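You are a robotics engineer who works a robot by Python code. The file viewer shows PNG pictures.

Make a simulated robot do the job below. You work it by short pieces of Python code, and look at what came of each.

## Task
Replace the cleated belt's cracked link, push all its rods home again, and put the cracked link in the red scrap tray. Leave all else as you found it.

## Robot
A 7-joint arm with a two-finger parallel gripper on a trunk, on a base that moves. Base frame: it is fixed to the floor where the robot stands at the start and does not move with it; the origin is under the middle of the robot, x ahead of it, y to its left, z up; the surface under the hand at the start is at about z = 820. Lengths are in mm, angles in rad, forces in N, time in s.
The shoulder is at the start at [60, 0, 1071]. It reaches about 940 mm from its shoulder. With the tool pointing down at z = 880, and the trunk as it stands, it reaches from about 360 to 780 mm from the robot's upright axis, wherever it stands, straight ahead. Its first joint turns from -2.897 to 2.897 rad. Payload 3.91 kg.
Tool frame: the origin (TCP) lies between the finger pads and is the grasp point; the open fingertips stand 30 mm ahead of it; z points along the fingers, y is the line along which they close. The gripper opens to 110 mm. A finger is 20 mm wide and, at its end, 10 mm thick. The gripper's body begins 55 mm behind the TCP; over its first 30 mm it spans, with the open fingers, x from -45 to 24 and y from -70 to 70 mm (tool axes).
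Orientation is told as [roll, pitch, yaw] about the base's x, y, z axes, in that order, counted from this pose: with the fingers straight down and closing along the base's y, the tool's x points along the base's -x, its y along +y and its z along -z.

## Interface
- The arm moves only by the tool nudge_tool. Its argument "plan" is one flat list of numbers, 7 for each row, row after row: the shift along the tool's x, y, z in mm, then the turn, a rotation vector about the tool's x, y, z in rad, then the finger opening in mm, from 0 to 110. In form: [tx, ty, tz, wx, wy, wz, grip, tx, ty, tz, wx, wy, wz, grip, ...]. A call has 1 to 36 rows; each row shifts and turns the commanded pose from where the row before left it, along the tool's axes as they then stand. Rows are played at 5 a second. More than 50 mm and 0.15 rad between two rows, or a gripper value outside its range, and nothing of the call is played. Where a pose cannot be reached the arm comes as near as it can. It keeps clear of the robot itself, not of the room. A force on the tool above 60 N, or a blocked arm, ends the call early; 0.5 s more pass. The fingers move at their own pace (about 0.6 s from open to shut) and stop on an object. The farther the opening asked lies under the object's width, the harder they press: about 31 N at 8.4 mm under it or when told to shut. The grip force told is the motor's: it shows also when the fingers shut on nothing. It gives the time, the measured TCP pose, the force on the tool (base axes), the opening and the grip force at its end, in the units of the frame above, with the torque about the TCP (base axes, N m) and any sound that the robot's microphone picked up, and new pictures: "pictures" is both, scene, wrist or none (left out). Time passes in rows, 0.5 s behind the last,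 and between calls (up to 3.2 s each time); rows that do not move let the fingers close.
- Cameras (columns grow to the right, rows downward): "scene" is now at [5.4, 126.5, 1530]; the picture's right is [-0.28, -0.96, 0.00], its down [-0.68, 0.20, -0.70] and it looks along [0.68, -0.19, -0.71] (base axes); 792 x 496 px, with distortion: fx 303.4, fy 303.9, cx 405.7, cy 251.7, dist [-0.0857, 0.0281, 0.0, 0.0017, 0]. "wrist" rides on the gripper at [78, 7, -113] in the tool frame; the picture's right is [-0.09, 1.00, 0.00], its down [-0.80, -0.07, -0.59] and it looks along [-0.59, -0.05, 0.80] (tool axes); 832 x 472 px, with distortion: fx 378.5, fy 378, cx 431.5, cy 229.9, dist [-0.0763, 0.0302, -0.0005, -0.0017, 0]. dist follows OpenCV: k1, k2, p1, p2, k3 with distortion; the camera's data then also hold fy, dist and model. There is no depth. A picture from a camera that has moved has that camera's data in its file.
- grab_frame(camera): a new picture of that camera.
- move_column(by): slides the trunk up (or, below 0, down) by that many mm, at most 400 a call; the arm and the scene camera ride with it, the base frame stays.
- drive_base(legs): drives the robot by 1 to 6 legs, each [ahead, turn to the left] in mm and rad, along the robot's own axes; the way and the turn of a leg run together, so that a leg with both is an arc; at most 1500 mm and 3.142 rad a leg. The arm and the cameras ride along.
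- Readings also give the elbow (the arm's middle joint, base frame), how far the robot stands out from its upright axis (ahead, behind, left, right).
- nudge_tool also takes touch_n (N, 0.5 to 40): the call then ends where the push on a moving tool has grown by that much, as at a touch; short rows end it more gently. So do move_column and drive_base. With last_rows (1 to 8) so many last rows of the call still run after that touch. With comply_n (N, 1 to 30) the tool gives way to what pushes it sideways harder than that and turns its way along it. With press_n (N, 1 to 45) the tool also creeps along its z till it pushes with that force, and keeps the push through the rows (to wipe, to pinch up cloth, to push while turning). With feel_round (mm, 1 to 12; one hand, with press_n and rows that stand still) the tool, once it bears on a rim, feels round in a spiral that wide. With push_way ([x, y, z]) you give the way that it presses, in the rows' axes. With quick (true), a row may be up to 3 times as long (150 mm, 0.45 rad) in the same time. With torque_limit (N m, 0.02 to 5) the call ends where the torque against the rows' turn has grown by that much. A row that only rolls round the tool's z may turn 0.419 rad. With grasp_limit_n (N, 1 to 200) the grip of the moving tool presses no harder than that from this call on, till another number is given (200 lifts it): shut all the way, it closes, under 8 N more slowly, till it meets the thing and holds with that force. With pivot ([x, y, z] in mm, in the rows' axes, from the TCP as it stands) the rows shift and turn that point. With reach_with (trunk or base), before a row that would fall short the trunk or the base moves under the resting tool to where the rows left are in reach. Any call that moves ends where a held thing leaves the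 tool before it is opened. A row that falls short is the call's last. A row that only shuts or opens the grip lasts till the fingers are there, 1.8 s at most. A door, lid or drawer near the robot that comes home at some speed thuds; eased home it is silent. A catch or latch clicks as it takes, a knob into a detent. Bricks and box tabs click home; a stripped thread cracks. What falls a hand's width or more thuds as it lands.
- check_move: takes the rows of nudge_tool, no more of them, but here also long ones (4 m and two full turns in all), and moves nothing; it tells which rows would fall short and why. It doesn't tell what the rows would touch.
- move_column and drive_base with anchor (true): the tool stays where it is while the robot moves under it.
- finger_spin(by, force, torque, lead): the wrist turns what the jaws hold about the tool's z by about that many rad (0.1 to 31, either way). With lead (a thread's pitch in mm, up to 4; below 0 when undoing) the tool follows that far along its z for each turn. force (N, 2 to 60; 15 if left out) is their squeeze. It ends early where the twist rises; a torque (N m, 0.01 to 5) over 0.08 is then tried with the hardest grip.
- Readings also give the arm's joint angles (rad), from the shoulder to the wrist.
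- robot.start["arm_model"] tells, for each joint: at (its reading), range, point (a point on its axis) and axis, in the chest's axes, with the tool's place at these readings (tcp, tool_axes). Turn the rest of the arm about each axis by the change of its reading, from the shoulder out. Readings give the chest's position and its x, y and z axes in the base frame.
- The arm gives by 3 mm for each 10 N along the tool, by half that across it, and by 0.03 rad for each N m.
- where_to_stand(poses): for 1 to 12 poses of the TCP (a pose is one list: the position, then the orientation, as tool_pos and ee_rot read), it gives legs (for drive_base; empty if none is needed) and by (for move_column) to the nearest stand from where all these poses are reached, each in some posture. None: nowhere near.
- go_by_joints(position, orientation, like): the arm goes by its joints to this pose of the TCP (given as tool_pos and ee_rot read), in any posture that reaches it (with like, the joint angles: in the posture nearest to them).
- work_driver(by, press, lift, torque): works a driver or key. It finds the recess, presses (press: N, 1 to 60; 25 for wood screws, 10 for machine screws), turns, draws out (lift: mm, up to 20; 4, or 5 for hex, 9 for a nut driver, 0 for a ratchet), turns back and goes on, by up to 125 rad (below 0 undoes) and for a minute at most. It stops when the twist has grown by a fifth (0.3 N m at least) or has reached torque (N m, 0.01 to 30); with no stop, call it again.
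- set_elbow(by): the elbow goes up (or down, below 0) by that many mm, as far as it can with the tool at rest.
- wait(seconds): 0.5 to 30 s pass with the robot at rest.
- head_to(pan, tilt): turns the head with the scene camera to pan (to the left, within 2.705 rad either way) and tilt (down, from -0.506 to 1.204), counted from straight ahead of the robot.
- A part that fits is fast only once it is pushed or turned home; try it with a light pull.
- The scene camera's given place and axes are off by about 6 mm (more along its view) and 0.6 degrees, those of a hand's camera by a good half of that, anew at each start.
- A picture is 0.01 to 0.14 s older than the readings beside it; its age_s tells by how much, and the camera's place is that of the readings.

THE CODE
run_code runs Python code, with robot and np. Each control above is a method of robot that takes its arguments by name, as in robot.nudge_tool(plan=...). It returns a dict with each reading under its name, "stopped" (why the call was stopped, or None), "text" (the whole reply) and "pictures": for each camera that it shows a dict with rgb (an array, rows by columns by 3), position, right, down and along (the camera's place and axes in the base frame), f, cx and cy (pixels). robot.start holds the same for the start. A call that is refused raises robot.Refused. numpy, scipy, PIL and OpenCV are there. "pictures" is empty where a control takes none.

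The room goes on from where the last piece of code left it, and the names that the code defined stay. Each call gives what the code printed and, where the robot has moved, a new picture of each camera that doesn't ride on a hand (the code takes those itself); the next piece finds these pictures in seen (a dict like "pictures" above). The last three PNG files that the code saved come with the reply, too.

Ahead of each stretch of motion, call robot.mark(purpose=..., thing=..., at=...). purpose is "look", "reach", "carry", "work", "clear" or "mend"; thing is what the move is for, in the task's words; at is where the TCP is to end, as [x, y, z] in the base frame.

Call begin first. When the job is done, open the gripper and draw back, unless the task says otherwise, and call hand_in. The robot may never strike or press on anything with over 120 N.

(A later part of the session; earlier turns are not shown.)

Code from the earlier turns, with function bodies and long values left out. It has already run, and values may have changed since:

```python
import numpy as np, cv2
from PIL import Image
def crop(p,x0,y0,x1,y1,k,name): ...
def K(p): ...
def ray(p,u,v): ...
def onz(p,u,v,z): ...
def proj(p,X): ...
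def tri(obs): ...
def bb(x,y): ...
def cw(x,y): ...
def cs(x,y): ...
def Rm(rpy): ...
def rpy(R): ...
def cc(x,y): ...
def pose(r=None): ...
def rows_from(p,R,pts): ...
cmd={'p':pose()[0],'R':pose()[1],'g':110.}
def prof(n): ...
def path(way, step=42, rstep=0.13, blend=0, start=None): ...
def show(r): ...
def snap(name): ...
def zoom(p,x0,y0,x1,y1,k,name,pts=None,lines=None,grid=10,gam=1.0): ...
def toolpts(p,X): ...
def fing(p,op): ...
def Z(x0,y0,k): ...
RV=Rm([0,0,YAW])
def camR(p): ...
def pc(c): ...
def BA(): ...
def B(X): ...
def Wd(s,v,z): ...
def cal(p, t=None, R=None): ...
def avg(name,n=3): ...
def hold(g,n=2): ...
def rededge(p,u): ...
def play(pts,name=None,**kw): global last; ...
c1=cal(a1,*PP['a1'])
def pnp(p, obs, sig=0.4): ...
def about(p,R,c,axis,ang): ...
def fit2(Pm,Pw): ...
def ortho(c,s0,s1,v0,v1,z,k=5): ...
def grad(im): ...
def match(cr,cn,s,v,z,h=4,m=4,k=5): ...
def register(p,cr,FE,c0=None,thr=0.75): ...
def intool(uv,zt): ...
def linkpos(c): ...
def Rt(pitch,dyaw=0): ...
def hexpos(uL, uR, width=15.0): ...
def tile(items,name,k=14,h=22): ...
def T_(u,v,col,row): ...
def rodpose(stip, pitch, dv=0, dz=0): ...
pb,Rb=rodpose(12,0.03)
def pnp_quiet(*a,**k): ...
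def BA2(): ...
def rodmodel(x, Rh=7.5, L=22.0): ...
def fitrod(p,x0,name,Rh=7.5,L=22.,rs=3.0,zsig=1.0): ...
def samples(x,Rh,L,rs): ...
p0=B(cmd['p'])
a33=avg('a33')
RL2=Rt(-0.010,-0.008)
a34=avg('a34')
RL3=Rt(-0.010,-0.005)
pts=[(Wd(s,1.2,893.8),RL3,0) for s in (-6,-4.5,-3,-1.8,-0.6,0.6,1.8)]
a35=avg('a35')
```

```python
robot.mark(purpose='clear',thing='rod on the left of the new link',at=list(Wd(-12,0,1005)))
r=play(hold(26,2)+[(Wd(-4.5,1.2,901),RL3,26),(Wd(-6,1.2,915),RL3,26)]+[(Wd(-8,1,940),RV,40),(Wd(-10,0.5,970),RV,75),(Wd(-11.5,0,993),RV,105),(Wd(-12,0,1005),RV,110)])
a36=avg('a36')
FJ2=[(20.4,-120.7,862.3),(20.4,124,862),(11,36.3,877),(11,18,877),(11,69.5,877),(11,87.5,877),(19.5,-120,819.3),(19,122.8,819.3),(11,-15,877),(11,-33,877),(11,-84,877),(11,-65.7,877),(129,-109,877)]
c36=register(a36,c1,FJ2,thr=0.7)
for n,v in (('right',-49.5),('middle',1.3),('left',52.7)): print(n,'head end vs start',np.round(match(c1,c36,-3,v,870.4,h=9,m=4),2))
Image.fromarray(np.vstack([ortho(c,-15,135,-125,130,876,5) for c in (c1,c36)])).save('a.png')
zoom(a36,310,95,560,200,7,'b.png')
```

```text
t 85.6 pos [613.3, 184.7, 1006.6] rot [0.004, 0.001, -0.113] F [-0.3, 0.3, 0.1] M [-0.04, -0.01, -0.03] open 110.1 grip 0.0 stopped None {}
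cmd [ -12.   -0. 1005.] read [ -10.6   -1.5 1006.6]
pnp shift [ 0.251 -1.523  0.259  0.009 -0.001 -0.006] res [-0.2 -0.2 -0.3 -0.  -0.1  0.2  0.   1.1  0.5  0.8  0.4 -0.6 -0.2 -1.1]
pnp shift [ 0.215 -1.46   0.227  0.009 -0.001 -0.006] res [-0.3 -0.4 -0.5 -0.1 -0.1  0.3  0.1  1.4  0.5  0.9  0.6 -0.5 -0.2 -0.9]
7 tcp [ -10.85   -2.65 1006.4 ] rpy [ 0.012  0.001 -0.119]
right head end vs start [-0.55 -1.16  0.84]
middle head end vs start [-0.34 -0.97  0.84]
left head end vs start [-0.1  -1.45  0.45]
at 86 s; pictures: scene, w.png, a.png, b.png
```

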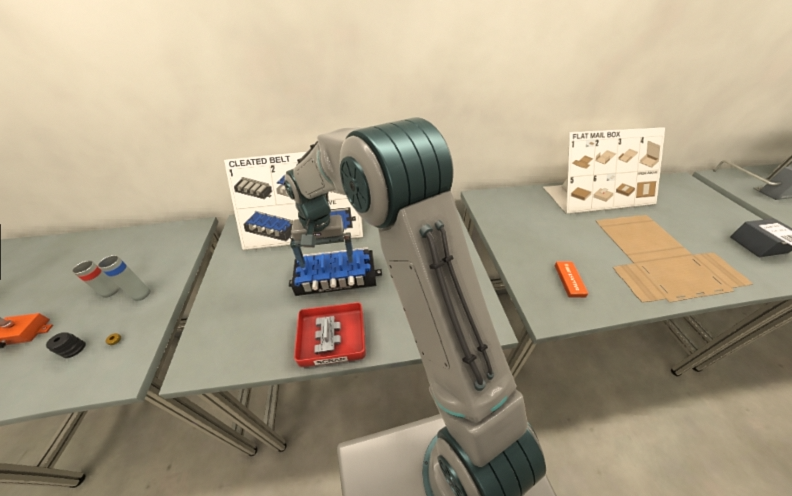

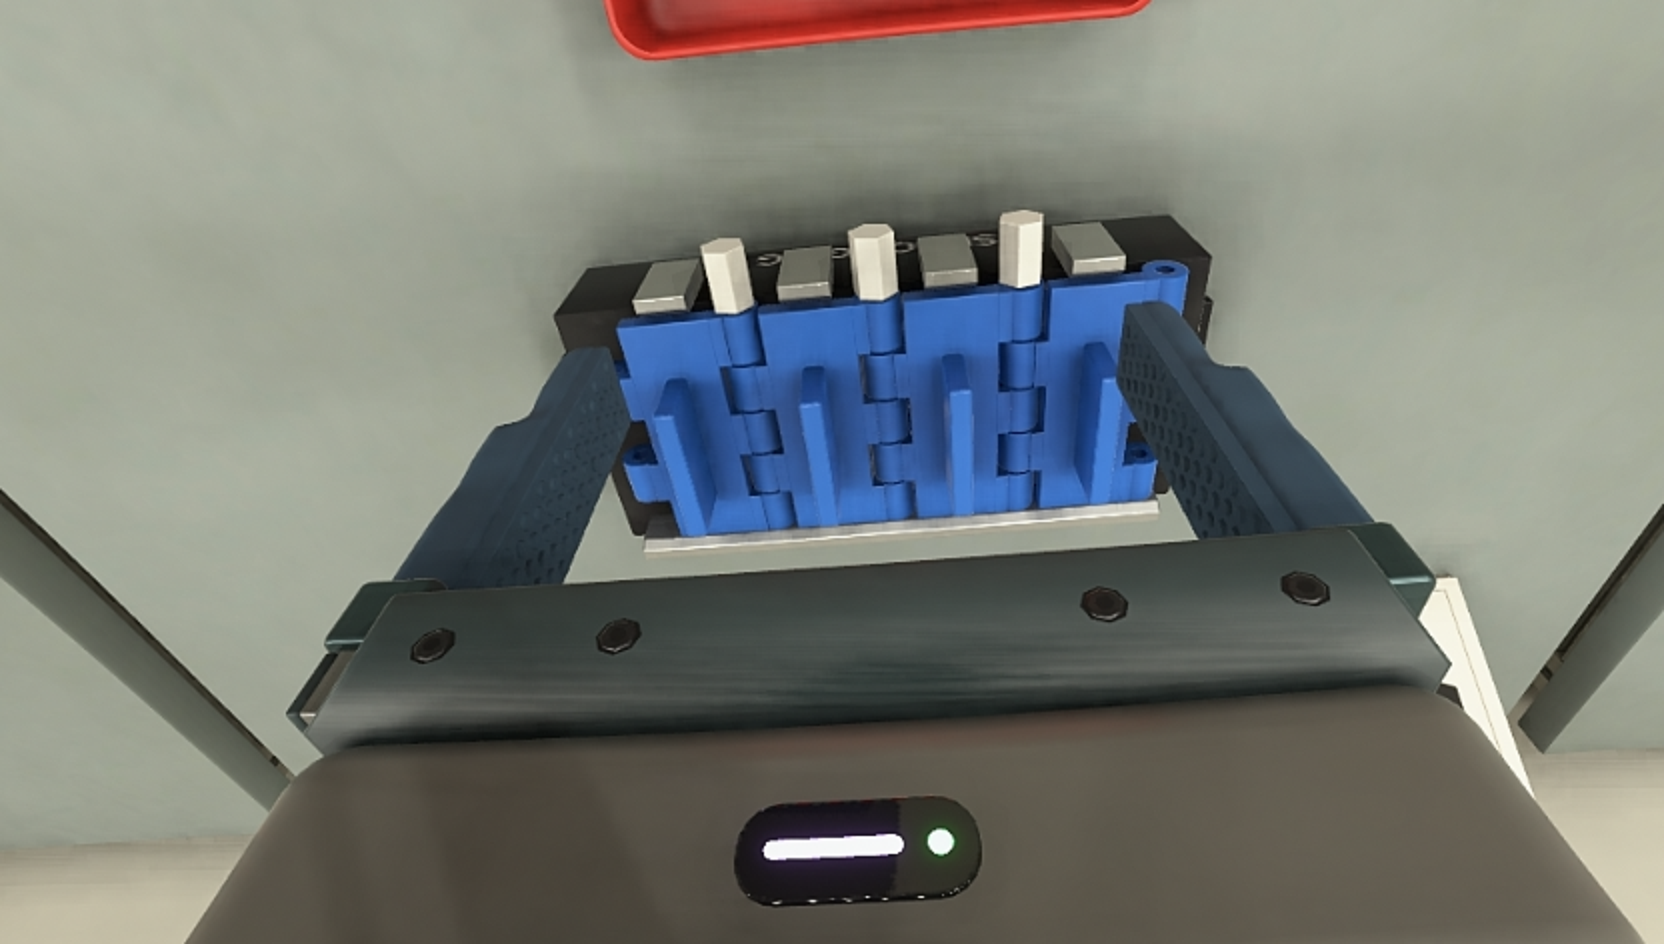

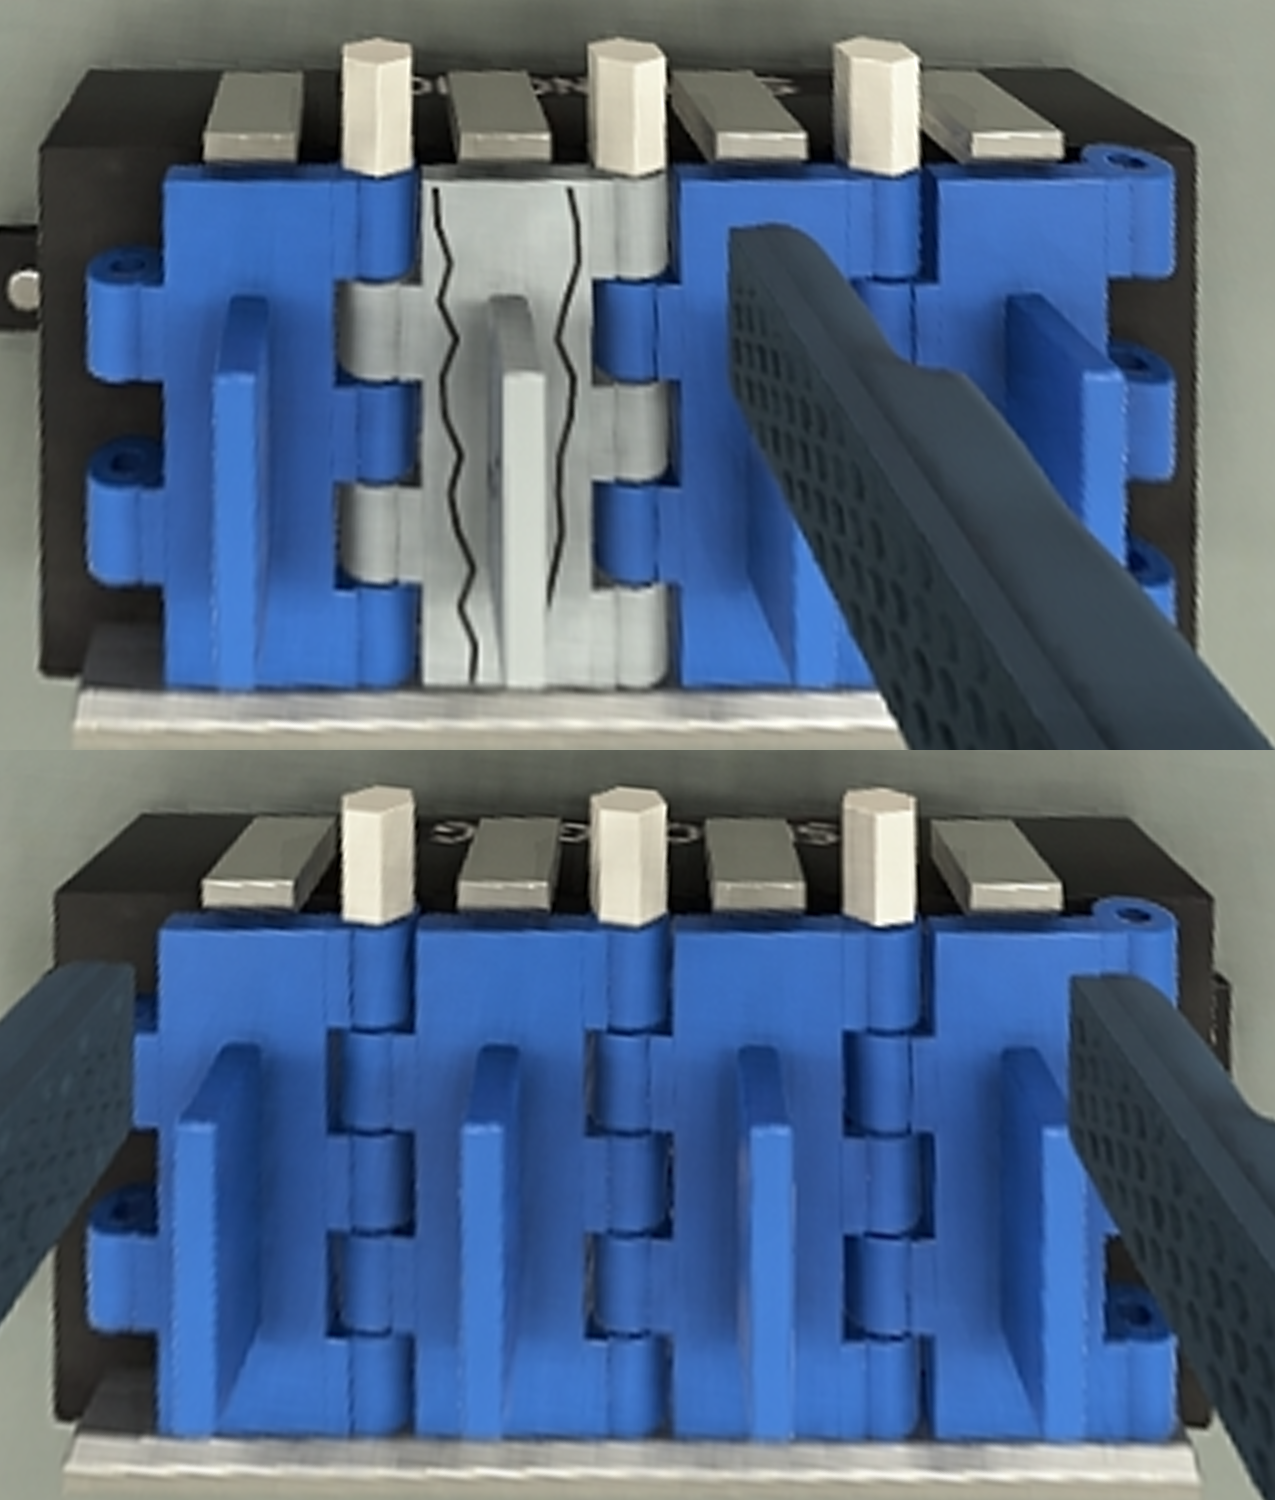

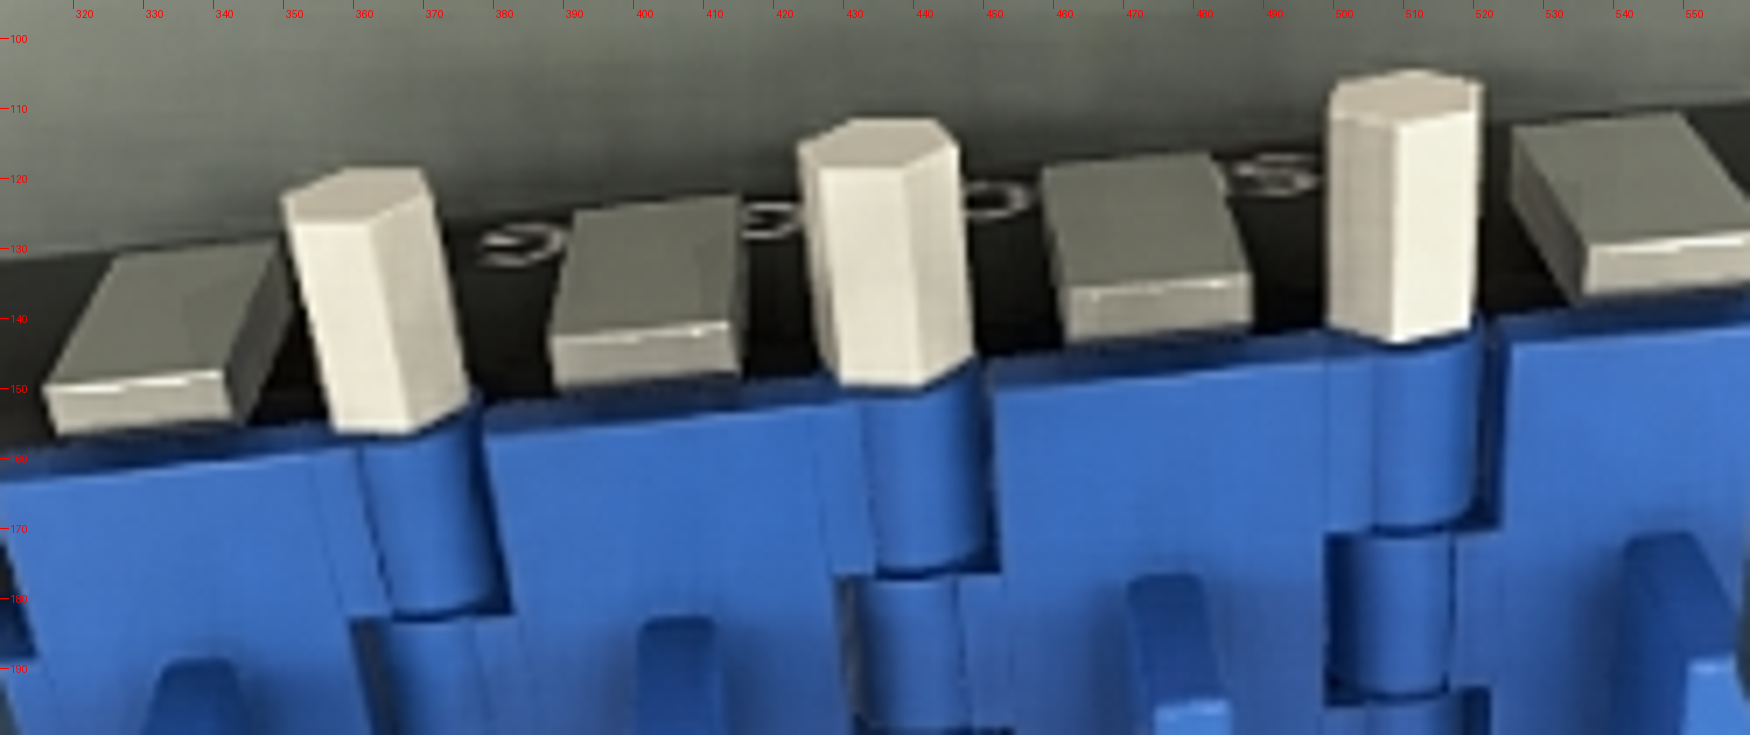

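Request:
hand_in()

```text
Handed in.
```

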